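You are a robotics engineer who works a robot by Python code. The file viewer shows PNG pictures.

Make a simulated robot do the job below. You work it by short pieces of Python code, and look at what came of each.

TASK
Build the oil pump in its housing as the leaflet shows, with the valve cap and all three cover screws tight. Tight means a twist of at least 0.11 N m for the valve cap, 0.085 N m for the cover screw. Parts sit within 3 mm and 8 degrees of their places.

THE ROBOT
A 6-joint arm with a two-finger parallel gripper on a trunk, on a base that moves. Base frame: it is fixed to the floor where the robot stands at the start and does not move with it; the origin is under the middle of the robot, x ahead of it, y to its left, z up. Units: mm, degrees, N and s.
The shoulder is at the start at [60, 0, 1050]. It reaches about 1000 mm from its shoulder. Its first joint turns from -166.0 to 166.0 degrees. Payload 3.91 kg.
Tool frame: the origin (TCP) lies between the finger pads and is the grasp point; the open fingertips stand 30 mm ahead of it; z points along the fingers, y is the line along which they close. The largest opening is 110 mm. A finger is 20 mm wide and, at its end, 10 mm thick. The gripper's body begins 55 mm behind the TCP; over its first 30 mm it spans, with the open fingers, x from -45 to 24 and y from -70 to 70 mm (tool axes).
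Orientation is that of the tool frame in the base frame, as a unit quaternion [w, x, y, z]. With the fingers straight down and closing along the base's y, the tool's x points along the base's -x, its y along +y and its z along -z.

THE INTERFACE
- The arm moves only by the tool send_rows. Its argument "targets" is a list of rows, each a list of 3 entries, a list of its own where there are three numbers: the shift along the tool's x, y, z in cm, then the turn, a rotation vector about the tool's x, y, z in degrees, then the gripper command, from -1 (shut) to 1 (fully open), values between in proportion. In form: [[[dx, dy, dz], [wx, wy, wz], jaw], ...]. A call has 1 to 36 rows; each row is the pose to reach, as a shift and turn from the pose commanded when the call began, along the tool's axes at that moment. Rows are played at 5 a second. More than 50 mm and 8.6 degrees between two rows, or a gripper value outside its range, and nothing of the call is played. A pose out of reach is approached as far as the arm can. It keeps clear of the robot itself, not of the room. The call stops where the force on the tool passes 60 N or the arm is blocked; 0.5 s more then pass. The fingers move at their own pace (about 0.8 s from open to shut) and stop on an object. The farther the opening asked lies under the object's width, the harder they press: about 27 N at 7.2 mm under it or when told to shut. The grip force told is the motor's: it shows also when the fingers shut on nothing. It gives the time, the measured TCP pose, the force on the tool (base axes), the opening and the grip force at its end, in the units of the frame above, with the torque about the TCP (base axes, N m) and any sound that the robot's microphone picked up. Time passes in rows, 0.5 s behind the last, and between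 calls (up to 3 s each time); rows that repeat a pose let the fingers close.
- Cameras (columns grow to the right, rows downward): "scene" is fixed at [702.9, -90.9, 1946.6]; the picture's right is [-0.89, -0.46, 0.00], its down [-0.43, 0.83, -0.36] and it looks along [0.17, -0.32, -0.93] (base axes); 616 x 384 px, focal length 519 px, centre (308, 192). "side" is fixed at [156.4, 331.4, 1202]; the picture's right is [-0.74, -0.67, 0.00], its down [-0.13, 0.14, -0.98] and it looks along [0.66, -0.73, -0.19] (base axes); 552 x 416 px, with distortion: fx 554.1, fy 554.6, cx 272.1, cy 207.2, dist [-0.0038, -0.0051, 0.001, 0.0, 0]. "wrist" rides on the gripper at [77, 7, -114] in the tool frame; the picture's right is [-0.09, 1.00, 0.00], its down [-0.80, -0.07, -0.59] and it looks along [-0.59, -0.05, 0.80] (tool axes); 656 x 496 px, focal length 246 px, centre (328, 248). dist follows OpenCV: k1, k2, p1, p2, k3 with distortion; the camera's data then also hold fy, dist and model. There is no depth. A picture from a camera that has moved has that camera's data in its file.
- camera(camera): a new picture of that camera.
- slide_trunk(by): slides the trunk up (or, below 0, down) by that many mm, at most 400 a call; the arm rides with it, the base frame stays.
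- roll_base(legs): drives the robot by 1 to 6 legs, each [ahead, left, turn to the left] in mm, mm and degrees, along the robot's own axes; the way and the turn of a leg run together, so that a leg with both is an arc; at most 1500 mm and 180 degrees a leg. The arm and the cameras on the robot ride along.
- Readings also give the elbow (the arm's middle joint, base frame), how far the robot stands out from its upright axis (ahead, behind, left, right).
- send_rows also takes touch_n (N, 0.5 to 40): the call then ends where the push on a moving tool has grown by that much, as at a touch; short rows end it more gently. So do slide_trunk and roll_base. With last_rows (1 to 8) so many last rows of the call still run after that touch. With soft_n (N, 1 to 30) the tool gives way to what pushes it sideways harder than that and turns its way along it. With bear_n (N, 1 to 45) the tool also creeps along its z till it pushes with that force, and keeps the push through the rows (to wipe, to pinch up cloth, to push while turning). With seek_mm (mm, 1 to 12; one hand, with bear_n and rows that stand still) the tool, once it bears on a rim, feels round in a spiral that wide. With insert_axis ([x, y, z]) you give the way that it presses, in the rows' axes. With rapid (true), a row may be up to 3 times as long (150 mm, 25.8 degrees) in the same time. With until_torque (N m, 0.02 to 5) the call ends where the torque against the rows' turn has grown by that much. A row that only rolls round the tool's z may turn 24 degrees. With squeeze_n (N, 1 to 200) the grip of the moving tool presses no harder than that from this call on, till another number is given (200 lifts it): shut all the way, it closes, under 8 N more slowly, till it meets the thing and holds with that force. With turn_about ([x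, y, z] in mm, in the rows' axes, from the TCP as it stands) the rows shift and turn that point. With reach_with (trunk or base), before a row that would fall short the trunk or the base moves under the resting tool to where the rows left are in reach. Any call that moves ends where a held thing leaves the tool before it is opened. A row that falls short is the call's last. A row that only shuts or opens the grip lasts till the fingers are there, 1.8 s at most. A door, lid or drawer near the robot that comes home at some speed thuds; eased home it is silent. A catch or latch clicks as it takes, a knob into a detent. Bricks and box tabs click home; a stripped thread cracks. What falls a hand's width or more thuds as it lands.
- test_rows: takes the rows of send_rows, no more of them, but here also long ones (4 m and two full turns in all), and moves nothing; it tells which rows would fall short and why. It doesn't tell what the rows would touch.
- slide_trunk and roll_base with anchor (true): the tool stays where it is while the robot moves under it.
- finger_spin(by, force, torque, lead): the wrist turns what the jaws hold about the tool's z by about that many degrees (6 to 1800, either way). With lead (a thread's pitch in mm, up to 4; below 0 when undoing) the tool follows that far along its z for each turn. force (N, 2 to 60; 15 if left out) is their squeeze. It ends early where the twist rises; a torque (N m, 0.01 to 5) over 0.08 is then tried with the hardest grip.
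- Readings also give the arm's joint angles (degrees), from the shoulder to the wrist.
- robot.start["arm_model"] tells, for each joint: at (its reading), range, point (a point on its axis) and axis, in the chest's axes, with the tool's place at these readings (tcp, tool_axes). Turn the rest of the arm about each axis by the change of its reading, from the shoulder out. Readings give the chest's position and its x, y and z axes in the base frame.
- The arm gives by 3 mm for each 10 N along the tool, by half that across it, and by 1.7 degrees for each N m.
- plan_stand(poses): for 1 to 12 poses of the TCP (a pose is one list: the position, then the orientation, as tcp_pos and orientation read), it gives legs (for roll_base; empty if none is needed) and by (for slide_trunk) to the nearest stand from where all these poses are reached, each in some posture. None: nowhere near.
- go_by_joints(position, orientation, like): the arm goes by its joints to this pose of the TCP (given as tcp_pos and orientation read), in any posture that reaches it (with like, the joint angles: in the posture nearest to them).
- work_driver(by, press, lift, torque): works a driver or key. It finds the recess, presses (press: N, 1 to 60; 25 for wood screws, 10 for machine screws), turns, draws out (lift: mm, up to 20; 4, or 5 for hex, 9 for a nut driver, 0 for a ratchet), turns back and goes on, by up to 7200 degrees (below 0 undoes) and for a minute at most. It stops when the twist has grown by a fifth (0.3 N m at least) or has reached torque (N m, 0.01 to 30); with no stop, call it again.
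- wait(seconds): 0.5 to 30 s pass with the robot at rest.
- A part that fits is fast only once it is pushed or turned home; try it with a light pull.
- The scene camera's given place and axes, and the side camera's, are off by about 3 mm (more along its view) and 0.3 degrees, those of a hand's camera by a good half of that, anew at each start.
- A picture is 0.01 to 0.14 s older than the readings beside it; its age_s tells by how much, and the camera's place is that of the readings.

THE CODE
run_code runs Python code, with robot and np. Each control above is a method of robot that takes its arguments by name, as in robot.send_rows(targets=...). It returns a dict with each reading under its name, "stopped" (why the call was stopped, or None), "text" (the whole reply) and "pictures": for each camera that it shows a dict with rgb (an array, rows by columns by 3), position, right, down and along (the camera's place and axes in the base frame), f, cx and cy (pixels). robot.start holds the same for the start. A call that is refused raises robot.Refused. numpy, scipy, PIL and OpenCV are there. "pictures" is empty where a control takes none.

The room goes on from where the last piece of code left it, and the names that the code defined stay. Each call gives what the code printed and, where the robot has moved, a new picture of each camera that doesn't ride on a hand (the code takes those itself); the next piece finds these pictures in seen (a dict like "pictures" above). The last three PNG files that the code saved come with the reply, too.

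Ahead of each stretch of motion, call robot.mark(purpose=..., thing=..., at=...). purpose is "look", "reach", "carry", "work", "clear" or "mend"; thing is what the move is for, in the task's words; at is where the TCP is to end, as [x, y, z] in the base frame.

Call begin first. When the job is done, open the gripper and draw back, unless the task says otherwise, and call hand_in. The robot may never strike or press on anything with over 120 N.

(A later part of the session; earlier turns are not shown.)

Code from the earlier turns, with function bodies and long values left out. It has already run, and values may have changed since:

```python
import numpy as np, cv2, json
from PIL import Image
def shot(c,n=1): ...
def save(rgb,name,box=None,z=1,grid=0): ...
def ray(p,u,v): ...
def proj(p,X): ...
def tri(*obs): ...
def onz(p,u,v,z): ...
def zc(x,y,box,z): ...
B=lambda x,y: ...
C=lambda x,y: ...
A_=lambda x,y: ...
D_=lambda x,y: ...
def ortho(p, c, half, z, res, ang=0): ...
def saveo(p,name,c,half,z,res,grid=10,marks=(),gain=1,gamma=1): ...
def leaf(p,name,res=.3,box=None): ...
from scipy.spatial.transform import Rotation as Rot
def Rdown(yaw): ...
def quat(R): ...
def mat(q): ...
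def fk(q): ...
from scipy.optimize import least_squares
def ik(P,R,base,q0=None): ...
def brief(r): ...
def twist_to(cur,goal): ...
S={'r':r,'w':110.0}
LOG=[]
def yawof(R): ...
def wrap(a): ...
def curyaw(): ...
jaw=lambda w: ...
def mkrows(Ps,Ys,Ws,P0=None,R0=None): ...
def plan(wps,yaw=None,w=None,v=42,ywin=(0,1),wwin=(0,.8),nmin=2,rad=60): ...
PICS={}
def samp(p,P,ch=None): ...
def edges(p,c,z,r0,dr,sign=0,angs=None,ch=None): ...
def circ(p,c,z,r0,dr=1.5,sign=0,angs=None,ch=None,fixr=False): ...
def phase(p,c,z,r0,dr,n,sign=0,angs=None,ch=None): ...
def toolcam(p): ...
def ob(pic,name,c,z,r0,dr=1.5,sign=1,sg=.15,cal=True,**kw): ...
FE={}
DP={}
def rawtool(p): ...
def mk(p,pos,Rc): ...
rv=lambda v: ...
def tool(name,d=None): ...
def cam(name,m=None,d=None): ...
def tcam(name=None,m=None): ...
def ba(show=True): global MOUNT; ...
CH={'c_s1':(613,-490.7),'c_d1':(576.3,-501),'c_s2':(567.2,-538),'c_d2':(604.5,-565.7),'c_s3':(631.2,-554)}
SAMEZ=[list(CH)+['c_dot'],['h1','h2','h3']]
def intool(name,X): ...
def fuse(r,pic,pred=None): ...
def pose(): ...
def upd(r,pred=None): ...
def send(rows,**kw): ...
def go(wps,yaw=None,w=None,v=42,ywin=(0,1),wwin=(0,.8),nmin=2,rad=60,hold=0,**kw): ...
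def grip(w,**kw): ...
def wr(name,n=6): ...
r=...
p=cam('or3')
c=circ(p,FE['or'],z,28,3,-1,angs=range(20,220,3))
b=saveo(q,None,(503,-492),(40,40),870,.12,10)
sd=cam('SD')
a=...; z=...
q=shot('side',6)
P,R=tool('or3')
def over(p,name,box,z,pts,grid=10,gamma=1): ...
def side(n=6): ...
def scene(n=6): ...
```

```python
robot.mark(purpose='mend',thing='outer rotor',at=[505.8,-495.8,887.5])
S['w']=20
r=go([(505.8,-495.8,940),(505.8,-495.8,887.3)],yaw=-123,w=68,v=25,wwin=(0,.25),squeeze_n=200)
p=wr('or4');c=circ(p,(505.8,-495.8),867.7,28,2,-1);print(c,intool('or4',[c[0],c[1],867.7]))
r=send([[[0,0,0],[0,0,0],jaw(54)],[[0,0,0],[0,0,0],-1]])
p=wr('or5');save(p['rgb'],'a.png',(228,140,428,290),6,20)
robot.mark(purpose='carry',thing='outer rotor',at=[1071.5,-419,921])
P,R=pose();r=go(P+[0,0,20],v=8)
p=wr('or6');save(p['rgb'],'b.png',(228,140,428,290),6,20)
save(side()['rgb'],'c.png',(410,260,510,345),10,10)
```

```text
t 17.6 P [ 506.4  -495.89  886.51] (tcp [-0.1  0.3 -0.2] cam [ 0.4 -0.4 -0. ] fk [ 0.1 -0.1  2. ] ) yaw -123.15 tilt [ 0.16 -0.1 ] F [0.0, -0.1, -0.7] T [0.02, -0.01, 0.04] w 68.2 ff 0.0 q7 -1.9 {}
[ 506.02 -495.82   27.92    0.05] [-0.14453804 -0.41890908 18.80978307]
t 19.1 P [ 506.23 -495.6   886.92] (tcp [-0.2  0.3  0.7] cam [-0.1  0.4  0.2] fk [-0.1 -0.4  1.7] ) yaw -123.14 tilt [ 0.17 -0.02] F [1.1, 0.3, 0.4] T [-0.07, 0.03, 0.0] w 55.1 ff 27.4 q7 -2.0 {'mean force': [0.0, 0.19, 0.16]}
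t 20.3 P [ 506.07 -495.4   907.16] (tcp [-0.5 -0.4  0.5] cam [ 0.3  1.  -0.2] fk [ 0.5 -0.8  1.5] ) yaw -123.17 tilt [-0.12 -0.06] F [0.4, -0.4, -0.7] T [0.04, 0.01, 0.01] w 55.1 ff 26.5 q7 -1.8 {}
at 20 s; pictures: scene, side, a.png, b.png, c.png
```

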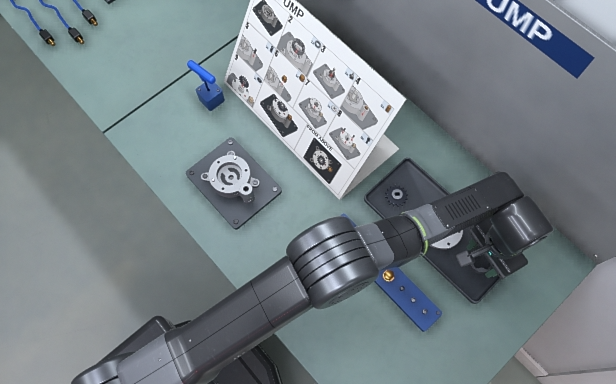

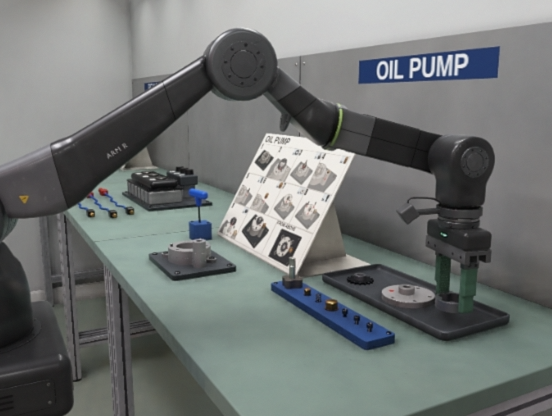

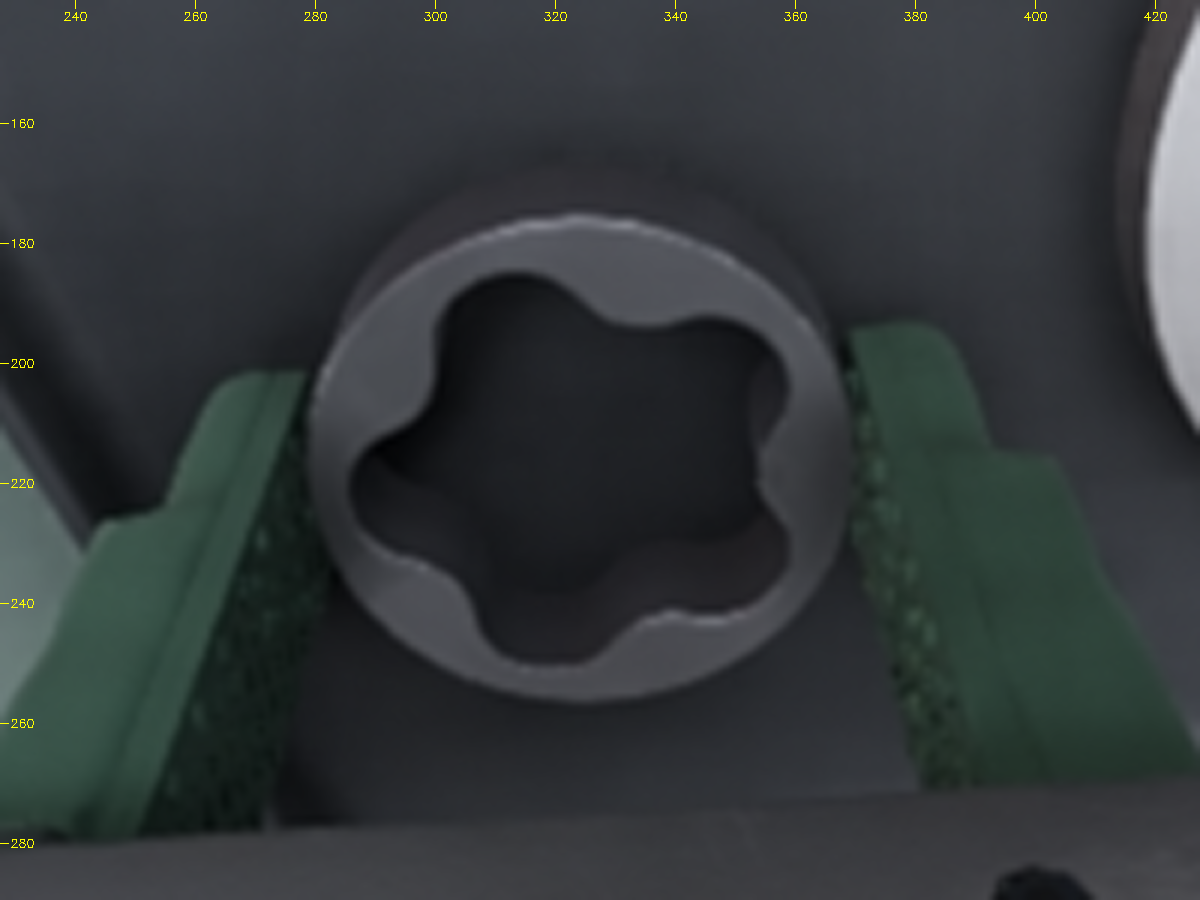

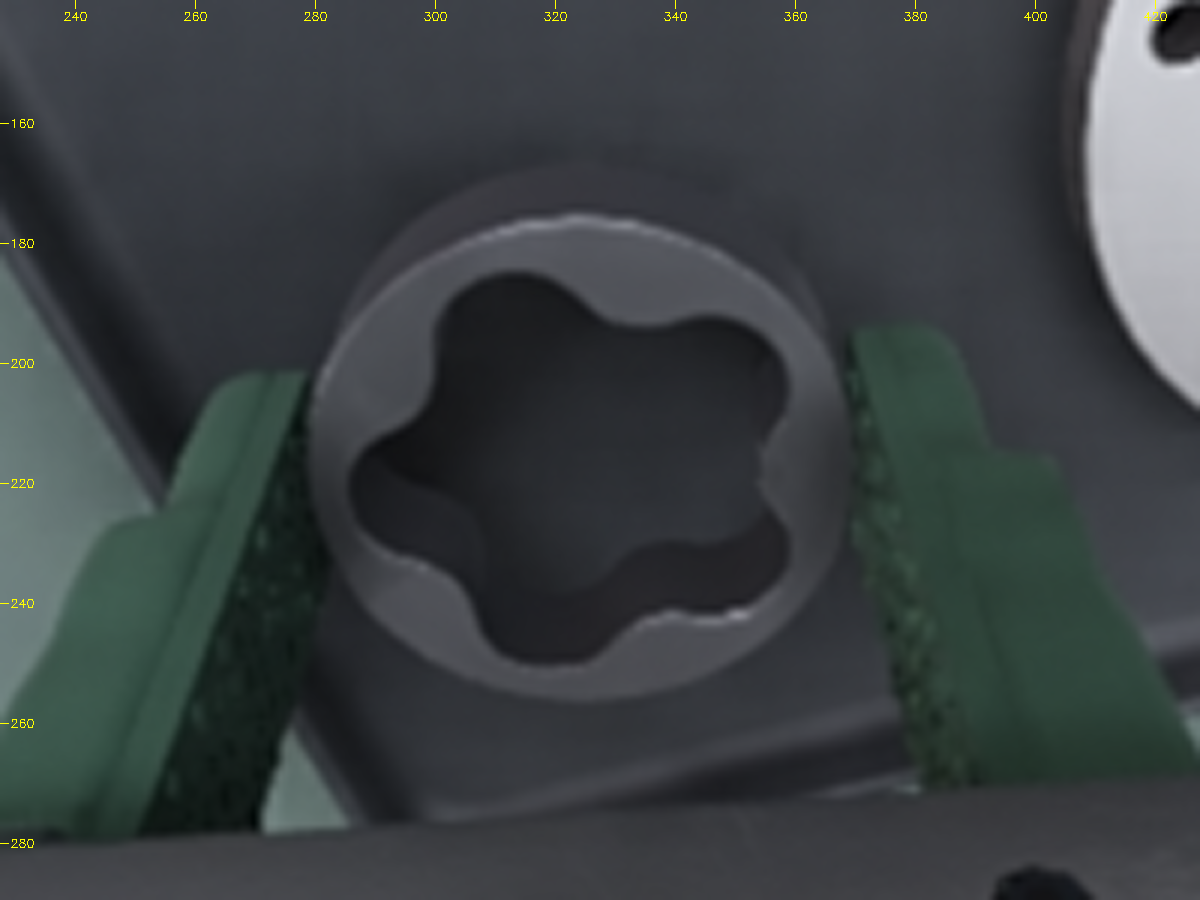

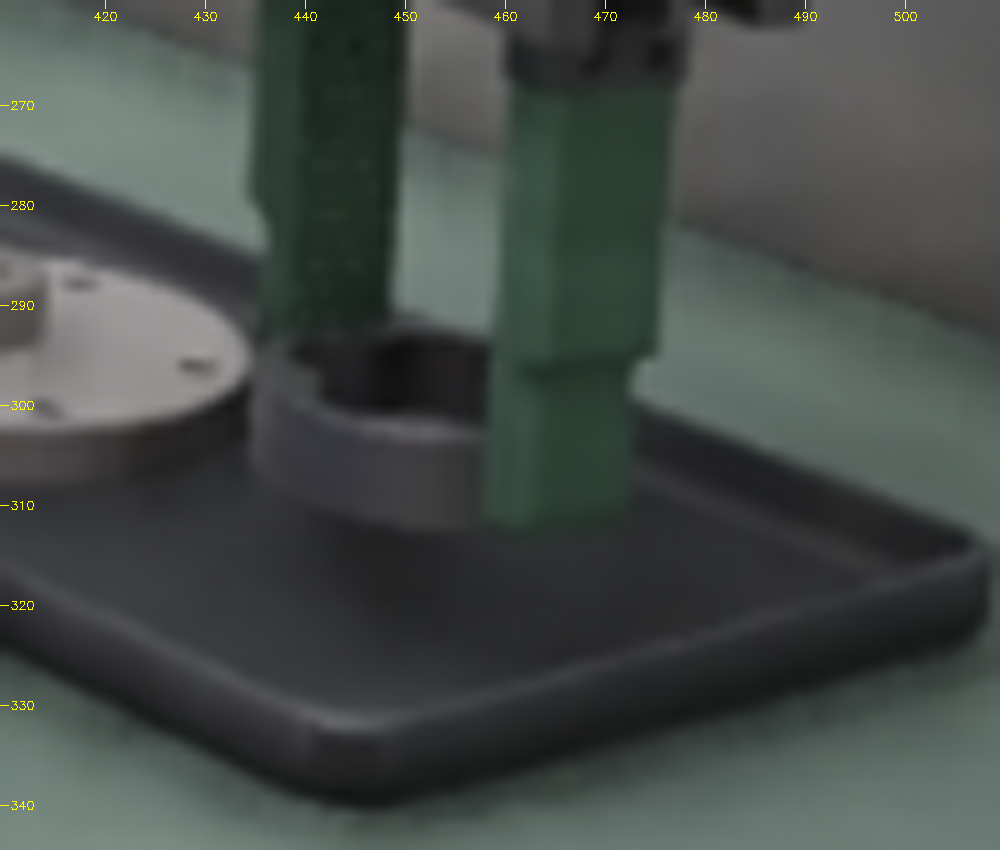

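```python
P,R=pose()
r=go([(P[0],P[1],975),(800,-425,995),(1071.2,-419.1,990),(1071.2,-419.1,955)],yaw=-109.3,ywin=(.1,.9),rad=80,v=36)
p=wr('or7');save(p['rgb'],'a.png',(208,100,448,290),5,20)
saveo(p,'b.png',(1060,-415),(62,55),890,.12,10)
for n in ['or5','or6','or7']:
    t=tcam(n);c=circ(t,(0,0),19,28,1.5,0);print(n,c,phase(t,c,19,21,4.5,5,0))
save(side()['rgb'],'c.png',(150,190,240,280),10,10)
```

```text
t 25.6 P [1070.35 -417.5   954.55] (tcp [ 0.4 -0.3  0.2] cam [-0.6  0.4 -0.2] fk [0.1 0.  2.1] ) yaw -109.15 tilt [-0.15 -0.07] F [-0.4, 0.2, -0.9] T [0.0, 0.01, -0.02] w 55.1 ff 26.6 q7 38.6 {}
or5 [-0.52  0.03 27.92  0.1 ] [ -0.47   0.08 -17.53  21.1    3.1   -0.32   0.12]
or6 [-0.5  -0.   27.89  0.07] [ -0.44   0.07 -17.54  21.13   3.1   -0.29   0.13]
or7 [-0.29  0.1  27.55  0.21] [ -0.46   0.11 -17.3   21.21   3.09  -0.29   0.19]
at 26 s; pictures: scene, side, a.png, b.png, c.png
```

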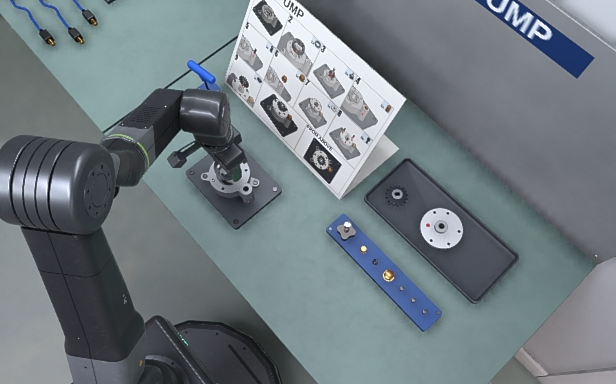

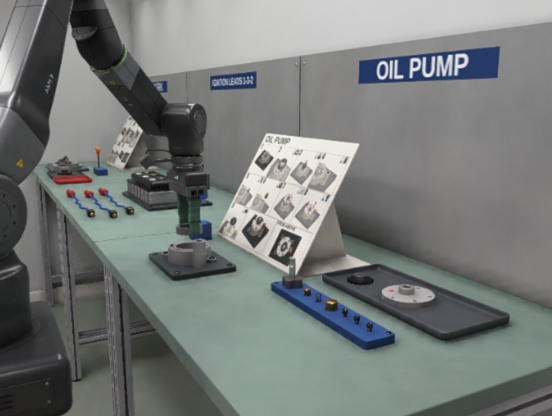

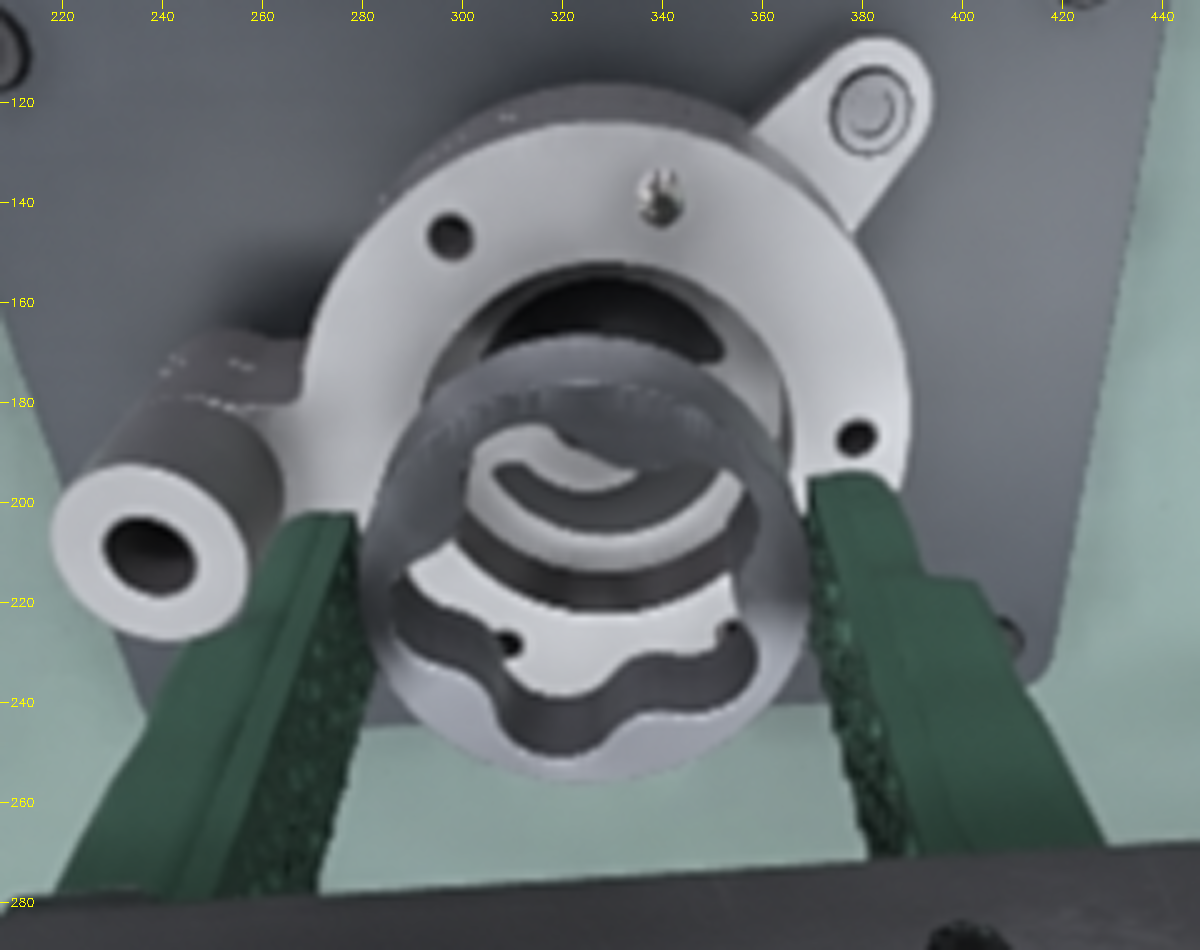

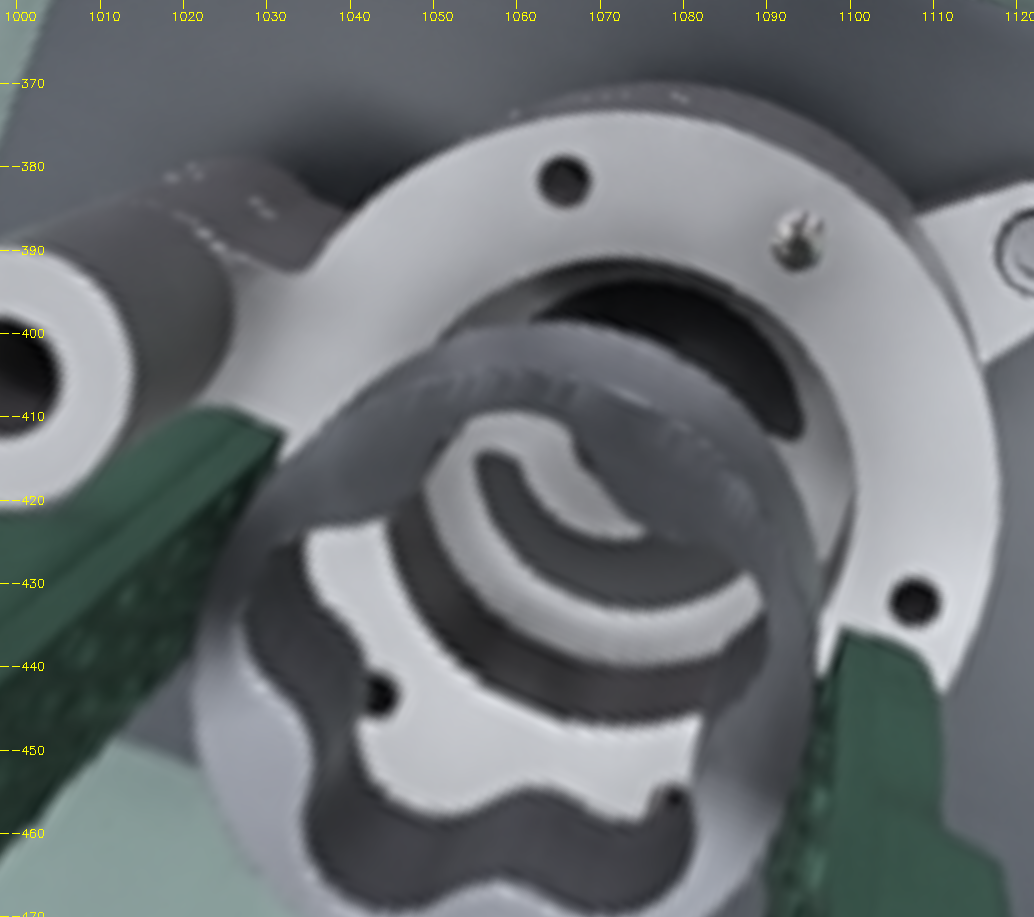

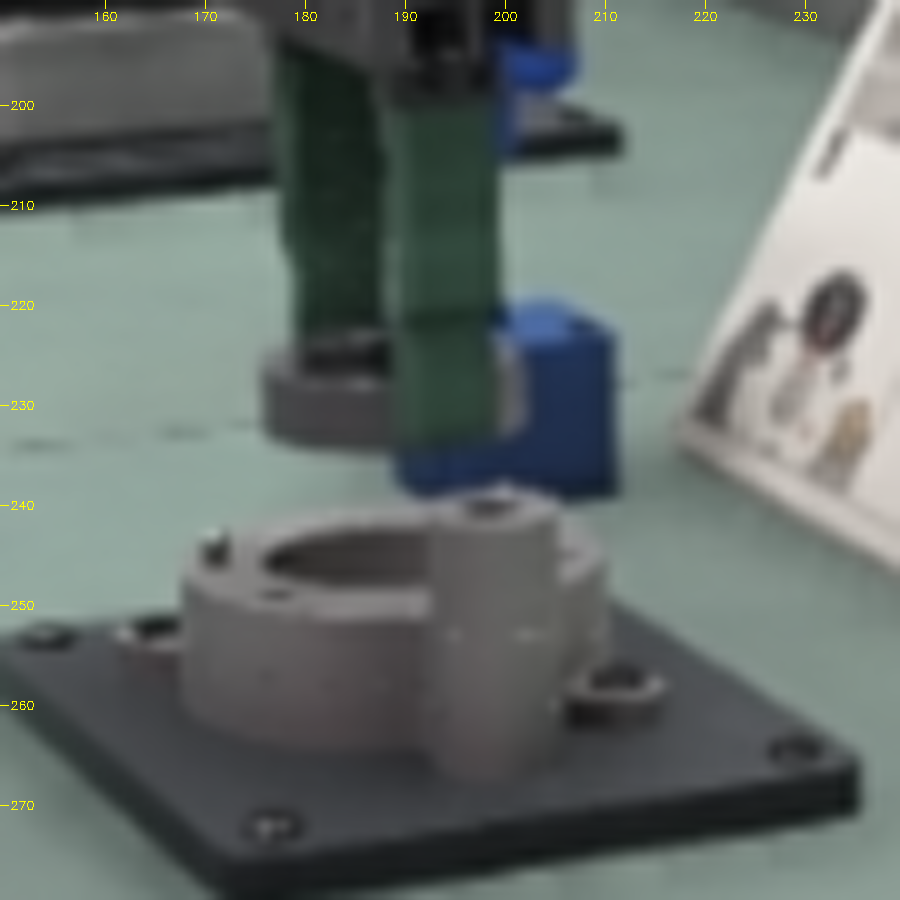

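```python
ob('or7','h1',(1065.8,-382),890,3,1.5,sg=.1);ob('or7','h2',(1107.7,-432.4),890,3,1.5,sg=.1)
ob('or7','h3',(1043.1,-443.6),890,2.9,1.2,sg=.25,angs=range(-90,91,4),fixr=True)
ob('or7','vb',onz(p,237.5,210.5,914.5),914.5,6.2,2,sg=.1)
ob('or7','pk',(1072.2,-419.2),890,28.3,1.5,sg=.08,angs=list(range(-30,130,3))+list(range(195,288,3)))
ob('W1','pk',(1071.2,-419.2),890,46,2,-1,sg=.1,angs=list(range(-150,20,3))+list(range(60,135,3)))
SAMEZ[1].append('pk')
ba()
p=cam('or7');zf=FE['pk'][2]
print(circ(p,FE['pk'],zf,46,1.5,-1,angs=list(range(-25,15,3))+list(range(45,135,3))),circ(p,FE['pk'],zf,28.3,1.5,1,angs=list(range(-30,130,3))+list(range(195,288,3))),circ(p,FE['vb'],FE['vb'][2],14,1.5,-1),circ(p,FE['vb'],FE['vb'][2],6.3,1.5,1))
for k in ['h1','h2','h3','vb']:
    d=FE[k]-FE['pk'];print(k,np.hypot(*d[:2]).round(2),np.degrees(np.arctan2(d[1],d[0])).round(2))
print(intool('or7',FE['pk']))
```

```text
or7 h1 [1065.74 -381.86    3.07    0.05]
or7 h2 [1107.78 -432.38    2.93    0.05]
or7 h3 [1042.82 -443.47    2.9     0.06]
or7 vb [1012.85 -397.68    6.17    0.1 ]
or7 pk [1072.38 -419.15   28.25    0.1 ]
W1 pk [1071.3  -419.02   46.14    0.18]
cost 13.4 mount [-2.13  2.54  2.26  0.19  0.04  0.04] [0.38 0.24 0.61 0.07 0.1  0.07] [ 9.32 29.51  0.12]
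  SC [-0.64 -1.1  -0.94 -0.14 -0.11  0.  ]
  SD [ 0.17 -0.48 -0.61 -0.01  0.03 -0.07]
  W0 [-0.64 -0.47  0.09 -0.04  0.02  0.01]
  W1 [ 0.08  0.    0.08  0.   -0.03 -0.  ]
  or1 [-0.45 -0.21 -0.17  0.02  0.04 -0.02]
  or2 [ 0.41  0.04 -0.12 -0.02  0.02 -0.02]
  or3 [ 0.12  0.28  0.25  0.   -0.02 -0.01]
  or7 [-0.09 -0.03 -0.09  0.    0.    0.02]
  c_d1 [ 576.52 -503.81  863.29] [0.3  0.36 0.78]
  c_d2 [ 604.27 -568.1   863.28] [0.33 0.47 0.78]
  c_dot [ 632.57 -522.21  863.3 ] [0.33 0.41 0.78]
  c_s1 [ 612.94 -493.47  863.28] [0.3  0.36 0.78]
  c_s2 [ 567.22 -540.5   863.27] [0.31 0.41 0.78]
  c_s3 [ 630.91 -556.55  863.28] [0.34 0.46 0.78]
  h1 [1065.56 -381.92  889.63] [0.36 0.44 0.92]
  h2 [1107.72 -432.47  889.64] [0.39 0.55 0.93]
  h3 [1042.91 -443.57  889.65] [0.39 0.55 0.92]
  or [ 504.58 -495.9   867.69] [0.34 0.35 0.77]
  pk [1072.24 -419.26  889.63] [0.36 0.5  0.92]
  vb [1013.   -397.61  914.78] [0.36 0.43 0.81]
[1071.93 -419.38   45.96    0.05] [1072.26 -419.25   28.29    0.1 ] [1013.13 -397.57   13.42    0.08] [1013.   -397.61    6.15    0.1 ]
h1 37.93 100.15
h2 37.86 -20.43
h3 38.1 -140.35
vb 63.08 159.93
[-0.86169575  2.57413339 64.81830097]
at 26 s; pictures: none, as the robot has not moved
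```

```python
HC=np.array([1072.1,-419.3]);ZF=889.63;HA=159.9
def hp(r,a,z=None): return np.r_[HC+r*np.array([np.cos(np.radians(HA+a)),np.sin(np.radians(HA+a))]),ZF if z is None else z]
def loc(name,circs,setpose=True,sig=(.6,.6,.45,.06,.06,.1)):
    # circs: (centre3, r, sign, angs, free radius?)  -> pose correction of that picture
    d=DP.get(name,np.zeros(6)).copy();n=len(circs)
    for it,dr in enumerate([1.8,1.2,.9]):
        q=cam(name,None,d);U=[]
        for c,r0,sg,angs,fr in circs:
            A,R,g=edges(q,c,c[2],r0,dr,sg,angs);ok=g>.35*np.median(g)
            U.append(proj(q,np.c_[c[0]+R*np.cos(A),c[1]+R*np.sin(A),np.full(len(A),c[2])][ok]))
        def parts(x):
            q=cam(name,None,x[:6]);o=[]
            for i,((c,r0,sg,angs,fr),uv) in enumerate(zip(circs,U)):
                D=q['along']+np.outer((uv[:,0]-q['cx'])/q['f'],q['right'])+np.outer((uv[:,1]-q['cy'])/q['f'],q['down'])
                X=q['position']+D*((c[2]-q['position'][2])/D[:,2])[:,None];o.append(np.linalg.norm(X[:,:2]-c[:2],axis=1)-r0-x[6+i])
            return o
        f=lambda x:np.concatenate([o/.25 for o in parts(x)]+[x[:6]/np.array(sig),x[6:]/np.array([.3 if c[4] else .04 for c in circs])])
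        s=least_squares(f,np.r_[d,np.zeros(n)],loss='soft_l1');d=s.x[:6]
    DP[name]=d;print('loc',name,d.round(2),'dr',s.x[6:].round(2),'res',[round(float(np.median(abs(o))),2) for o in parts(s.x)],'->',tool(name)[0].round(2))
    if setpose:S['pose']=tool(name)
    return cam(name)
def tcp_for(X,off,yaw): return np.array(X)-Rdown(yaw)@np.array(off)
rg=lambda a,b,s=4:list(range(a,b,s))
S['pose']=tool('or7')
OFF=np.array([-.45,.07,35.2])
r=go(tcp_for([*HC,ZF+3],OFF,-109.5),yaw=-109.5,v=10,hold=1)
p=wr('or8');save(p['rgb'],'a.png',(208,100,448,290),5,20)
saveo(p,'b.png',(1060,-415),(62,55),ZF,.12,10,marks=[(*HC,46),(*hp(38,-60)[:2],3)])
```

```text
t 27.2 P [1072.26 -418.85  927.84] (tcp [ 0.7  0.2 -0. ] cam [-0.8 -0.3  0.1] fk [-0.4 -0.2  1.6] ) yaw -109.49 tilt [-0.02  0.14] F [0.5, -1.2, -1.2] T [0.0, 0.0, 0.01] w 55.1 ff 26.6 q7 38.7 {}
at 27 s; pictures: scene, side, a.png, b.png
```

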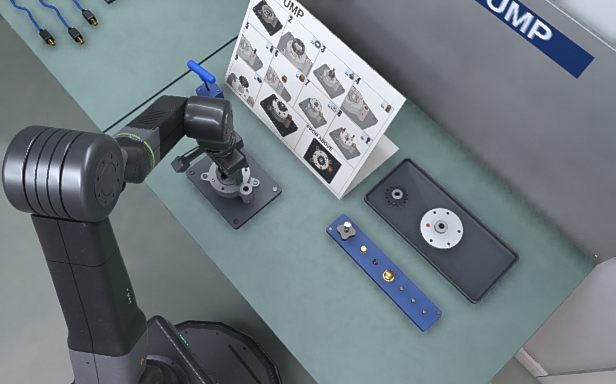

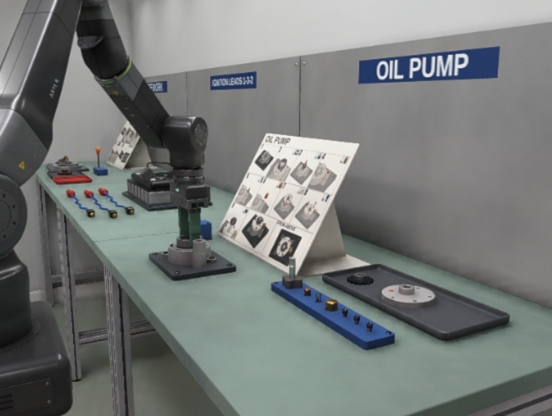

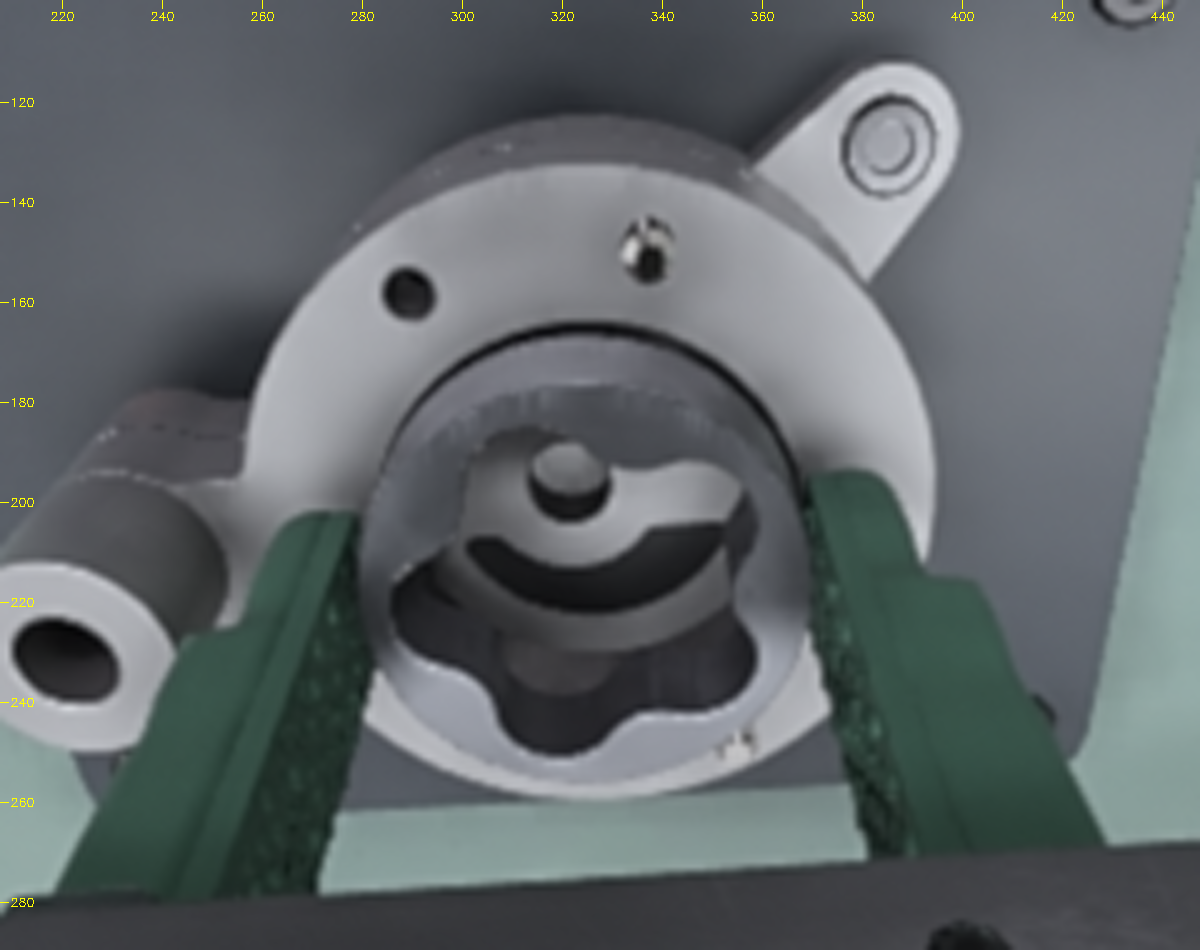

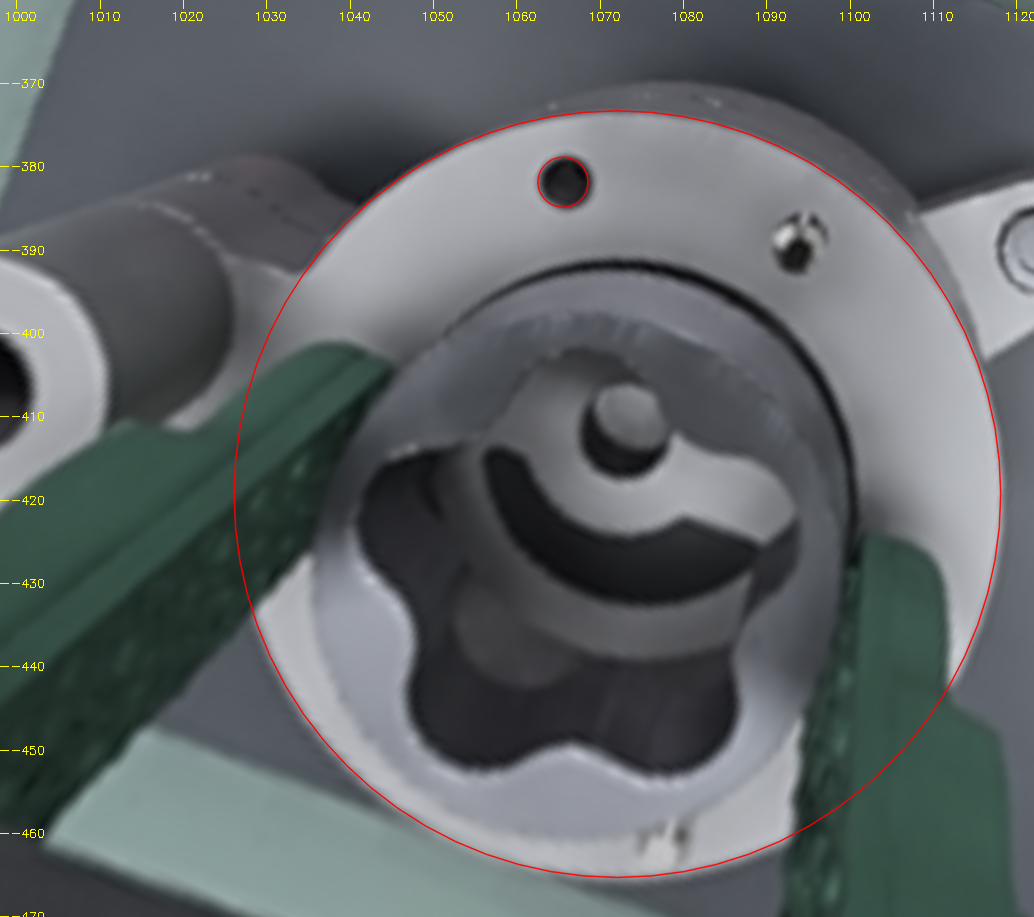

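```python
VB=FE['vb'].copy()
p=loc('or8',[(hp(0,0),46,-1,rg(-25,15)+rg(45,135)+rg(215,275),0),(hp(38,-60),3,1,rg(0,360,12),1),(VB,6.15,1,rg(0,360,10),1)])
print('bore',circ(p,hp(3,0),ZF-16.2,5.3,1.5,0),hp(3,0))
T=tcp_for([*HC,ZF+1],OFF,-109.5);print(T)
def down(T,z1,yaw,step=1.5,touch=4,w=None,**kw):
    zs=np.linspace(T[2],z1,int(np.ceil(abs(T[2]-z1)/step))+1);w=S['w'] if w is None else w
    return send(mkrows([(T[0],T[1],z) for z in zs],[yaw]*len(zs),[w]*len(zs)),touch_n=touch,**kw)
r=down(T,919.3,-109.5)
p=wr('or9');save(p['rgb'],'a.png',(208,100,448,290),5,20)
```

```text
loc or8 [-0.23  0.15 -0.07 -0.01 -0.    0.14] dr [-0.03  0.09  0.06] res [0.07, 0.05, 0.06] -> [1072.03 -418.7   927.77]
bore [1069.25 -418.21    6.15    0.1 ] [1069.28271724 -418.26902092  889.63      ]
[1072.18422818 -418.85244485  925.83      ]
t 28.7 P [1072.73 -418.38  924.18] (tcp [ 0.5 -0.1  0.3] cam [-0.6  0.2 -0.4] fk [ 0.1 -0.8  2. ] ) yaw -109.50 tilt [-0.01  0.26] F [-0.6, 0.2, -0.5] T [0.02, 0.03, -0.02] w 55.1 ff 27.0 q7 38.8 {'stopped': "stopped in row 5: the force on the tool changed by as much as was asked; the commanded pose now lies on the row's line, as far along as the tool got", 'stopped in row 5': "the force on the tool changed by as much as was asked; the commanded pose now lies on the row's line, as far along as the tool got"}
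at 29 s; pictures: scene, side, a.png
```

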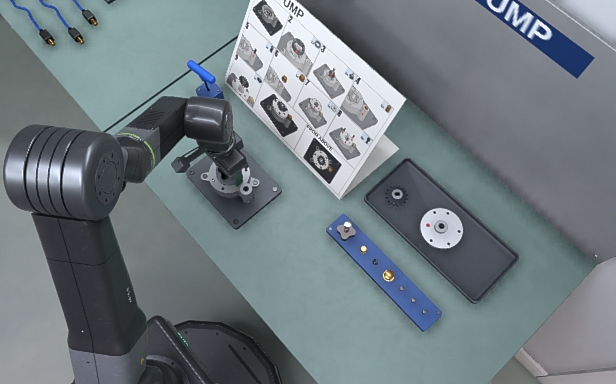

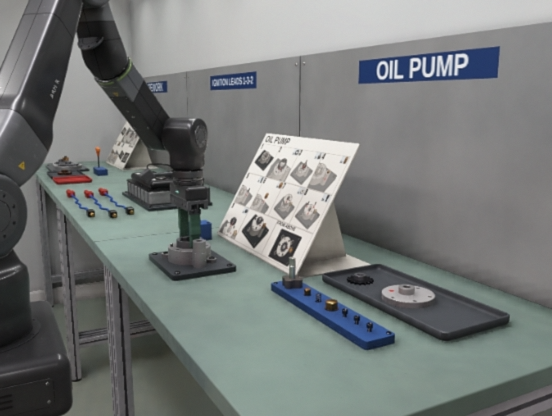

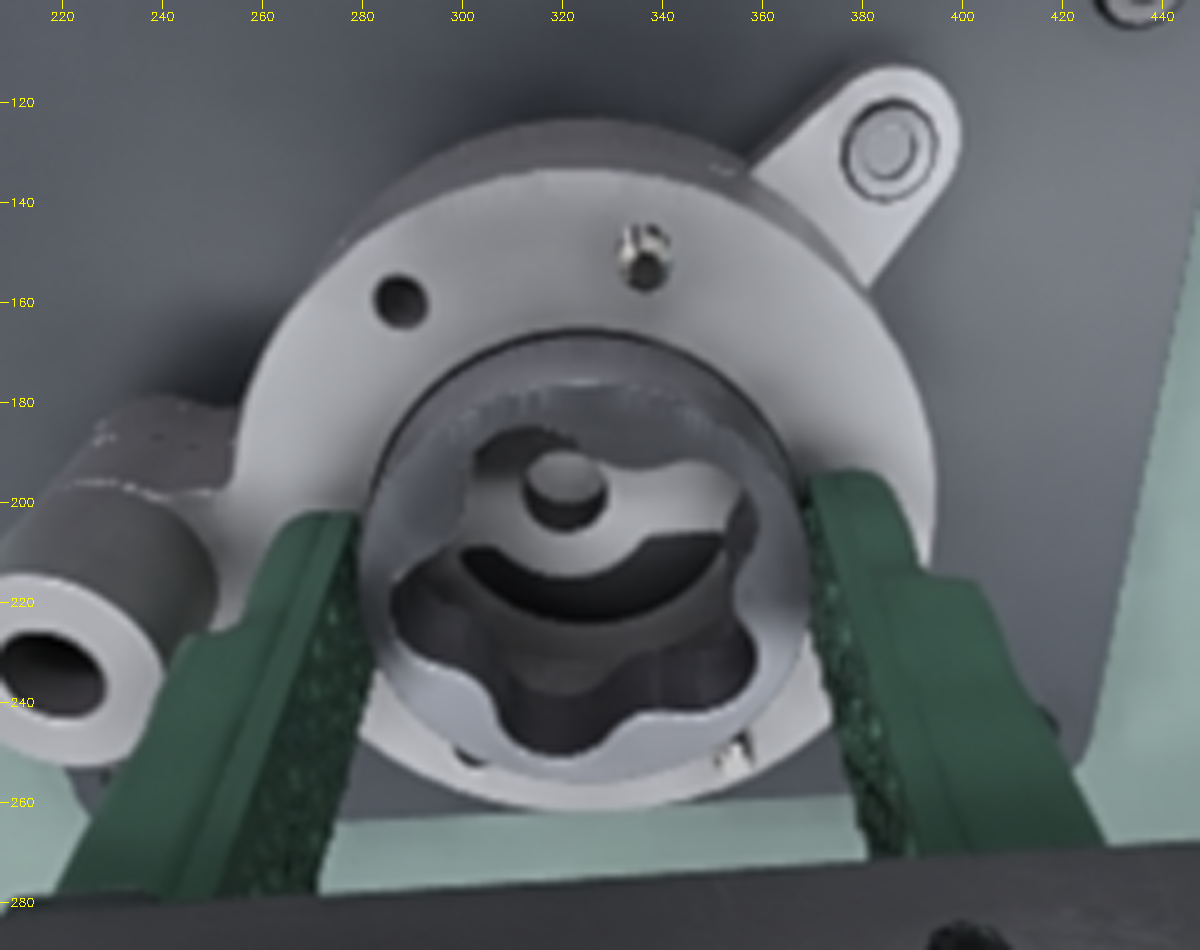

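```python
p=loc('or9',[(hp(0,0),46,-1,rg(-25,15)+rg(45,135)+rg(230,270),0),(hp(38,-60),3,1,rg(0,360,12),1),(VB,6.15,1,rg(0,360,10),1),(hp(3,0,ZF-16.2),6.15,1,rg(150,350,10),1)])
P,R=tool('or9');print(P+R@OFF-hp(0,0),R.T@(hp(0,0)-P))
for n in ['or7','or8','or9']:
    t=tcam(n);print(n,circ(t,(0,0),35.2,28,1.2,0,angs=rg(-55,56,3),fixr=True), circ(t,(-.4,0),19.2,28,1,0,angs=rg(100,260,3),fixr=True),phase(t,(-.4,0),19.2,21,4.5,5,1,angs=np.arange(100,280,2)))
a=[saveo(tcam(n),None,(0,0),(36,36),35.2,.1,10,marks=[(-.45,.07,28)],gamma=.7) for n in ['or7','or9']]
save(np.hstack(a),'a.png')
```

```text
loc or9 [-0.22 -0.66  0.4  -0.03 -0.01  0.13] dr [-0.04  0.13  0.05 -0.  ] res [0.06, 0.07, 0.1, 0.07] -> [1072.51 -419.04  924.57]
[ 0.33215741 -0.05396544 -0.25781087] [-0.50829006 -0.26158448 34.94239321]
or7 [-0.97  0.02 28.    0.14] [ 0.16  0.1  28.    0.13] [ -0.47   0.07 -17.5   21.32   3.07  -0.33   0.1 ]
or8 [ 0.66  0.45 28.    0.05] [-0.68  0.12 28.    0.15] [ -0.52   0.04 -17.52  21.19   3.13  -0.31   0.09]
or9 [ 0.01 -0.15 28.    0.05] [-0.67  0.13 28.    0.15] [ -0.52   0.03 -17.53  21.19   3.13  -0.31   0.08]
at 29 s; pictures: a.png
```

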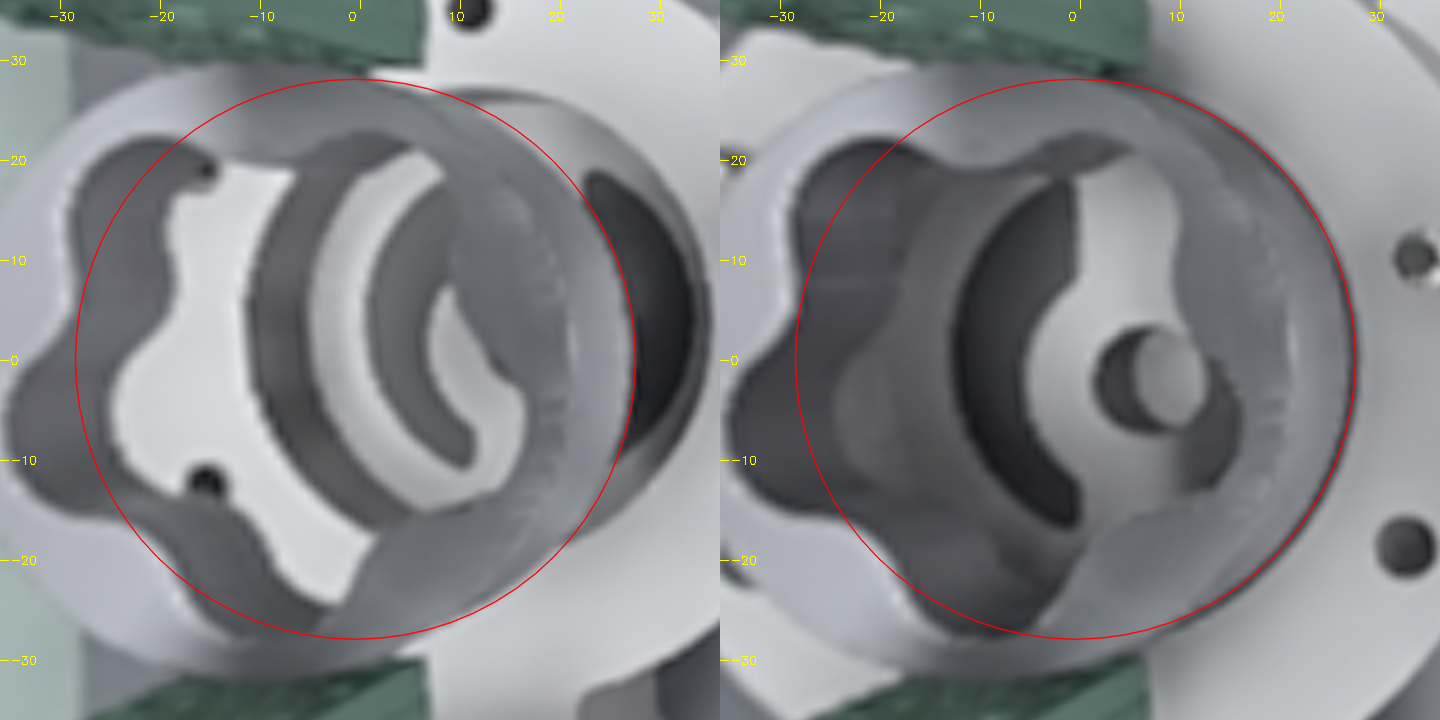

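```python
def rel(steps,w=None,**kw):
    w=S['w'] if w is None else w
    return send([[[s[0]/10,s[1]/10,s[2]/10],[0,0,s[3] if len(s)>3 else 0],jaw(w)] for s in steps],**kw)
r=rel([(.5,-.33,-.3),(.5,-.33,-.2)]+[(.5,-.33,z) for z in (1,2,3,4,5,5.6)],touch_n=4)
p=wr('or10');save(p['rgb'],'a.png',(208,100,448,290),5,20)
p=loc('or10',[(hp(0,0),46,-1,rg(-25,15)+rg(45,135)+rg(230,270),0),(hp(38,-60),3,1,rg(0,360,12),1),(VB,6.15,1,rg(0,360,10),1),(hp(3,0,ZF-16.2),6.15,1,rg(150,350,10),1)])
```

```text
t 30.7 P [1072.73 -418.28  922.15] (tcp [-0.   0.7  0.4] cam [ 0.  -0.9 -0.5] fk [ 0.1 -0.2  1.4] ) yaw -109.47 tilt [0.03 0.2 ] F [-0.6, 0.5, -0.1] T [-0.01, -0.02, 0.01] w 55.1 ff 26.4 q7 38.7 {'stopped': "stopped in row 7: the force on the tool changed by as much as was asked; the commanded pose now lies on the row's line, as far along as the tool got", 'stopped in row 7': "the force on the tool changed by as much as was asked; the commanded pose now lies on the row's line, as far along as the tool got"}
loc or10 [-0.24 -0.44  0.   -0.04 -0.01  0.08] dr [-0.04  0.16  0.04  0.04] res [0.05, 0.05, 0.07, 0.05] -> [1072.49 -418.72  922.15]
at 31 s; pictures: scene, side, a.png
```

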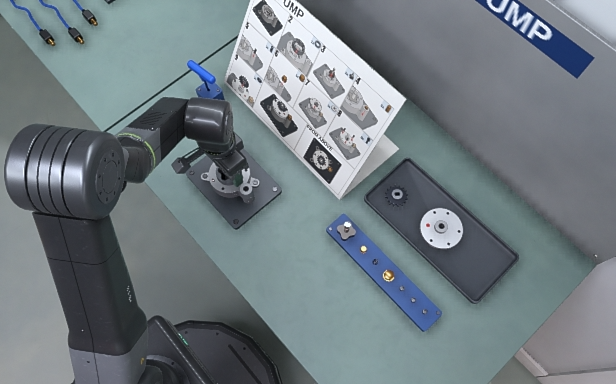

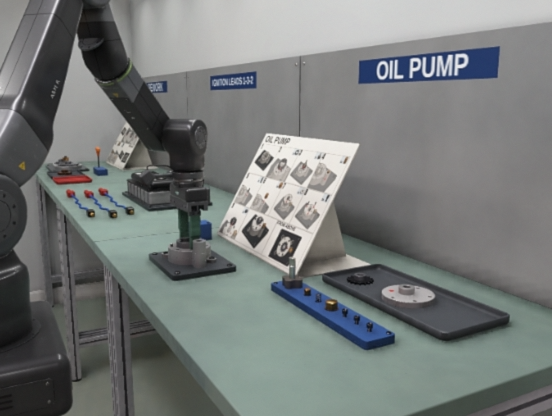

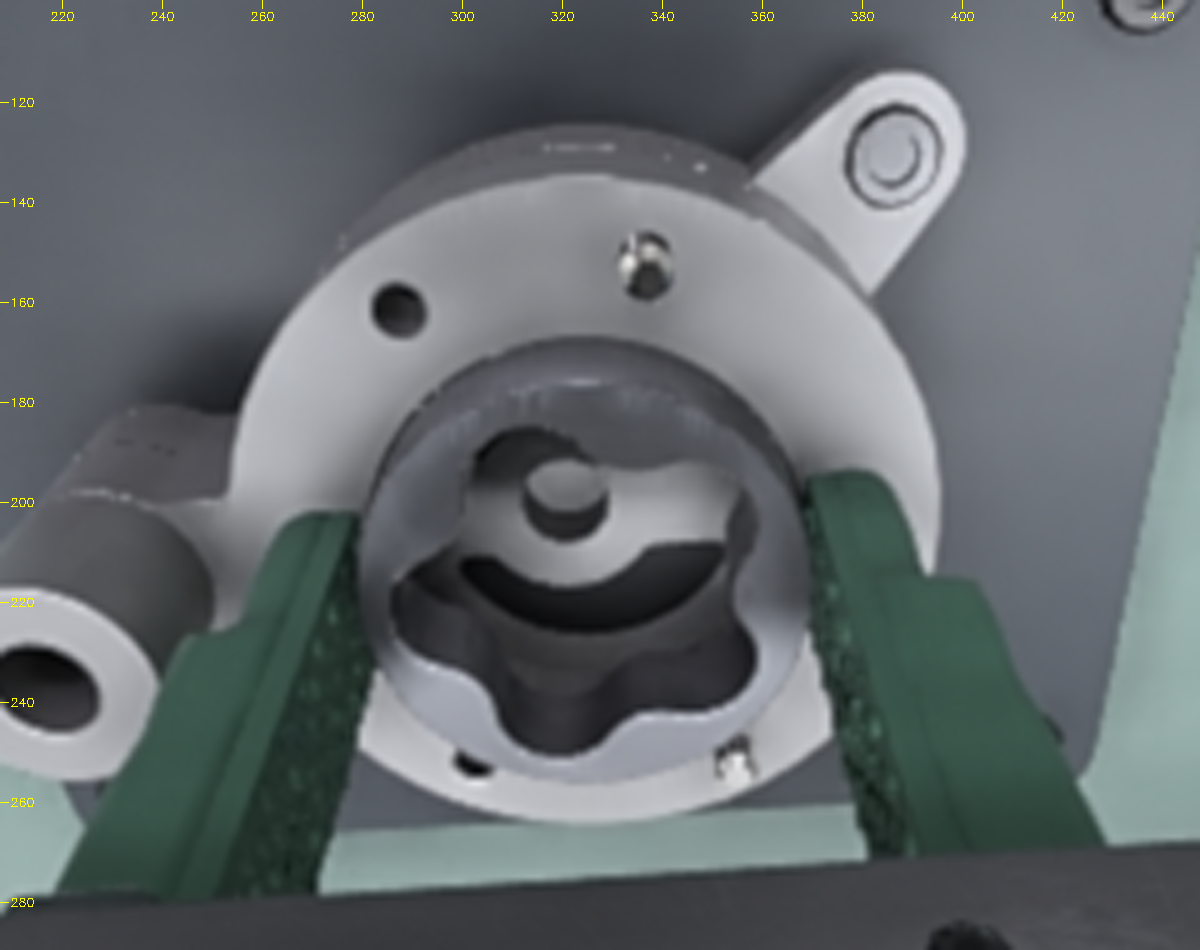

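```python
r=rel([(0,0,z) for z in (.8,1.6,2.4,3.0,3.0,3.0)],touch_n=9)
p=wr('or11');save(p['rgb'],'a.png',(208,100,448,290),5,20)
p=loc('or11',[(hp(0,0),46,-1,rg(-25,15)+rg(45,135)+rg(230,270),0),(hp(38,-60),3,1,rg(0,360,12),1),(VB,6.15,1,rg(0,360,10),1),(hp(3,0,ZF-16.2),6.15,1,rg(150,350,10),1)])
save(side()['rgb'],'c.png',(160,215,220,275),14,10)
```

```text
t 32.1 P [1073.02 -417.86  922.67] (tcp [-0.3  0.1 -0.2] cam [ 0.4 -0.1  0.2] fk [ 0.9  0.1 -0.4] ) yaw -109.46 tilt [ 0.01 -0.01] F [0.8, 0.0, 6.4] T [-0.05, -0.06, 0.05] w 55.1 ff 26.2 q7 38.8 {'mean force': [-0.99, -0.1, 6.84]}
loc or11 [-0.6  -0.97 -0.54 -0.04 -0.02  0.09] dr [-0.05  0.11  0.05  0.02] res [0.06, 0.06, 0.05, 0.07] -> [1072.42 -418.83  922.13]
at 32 s; pictures: scene, side, a.png, c.png
```

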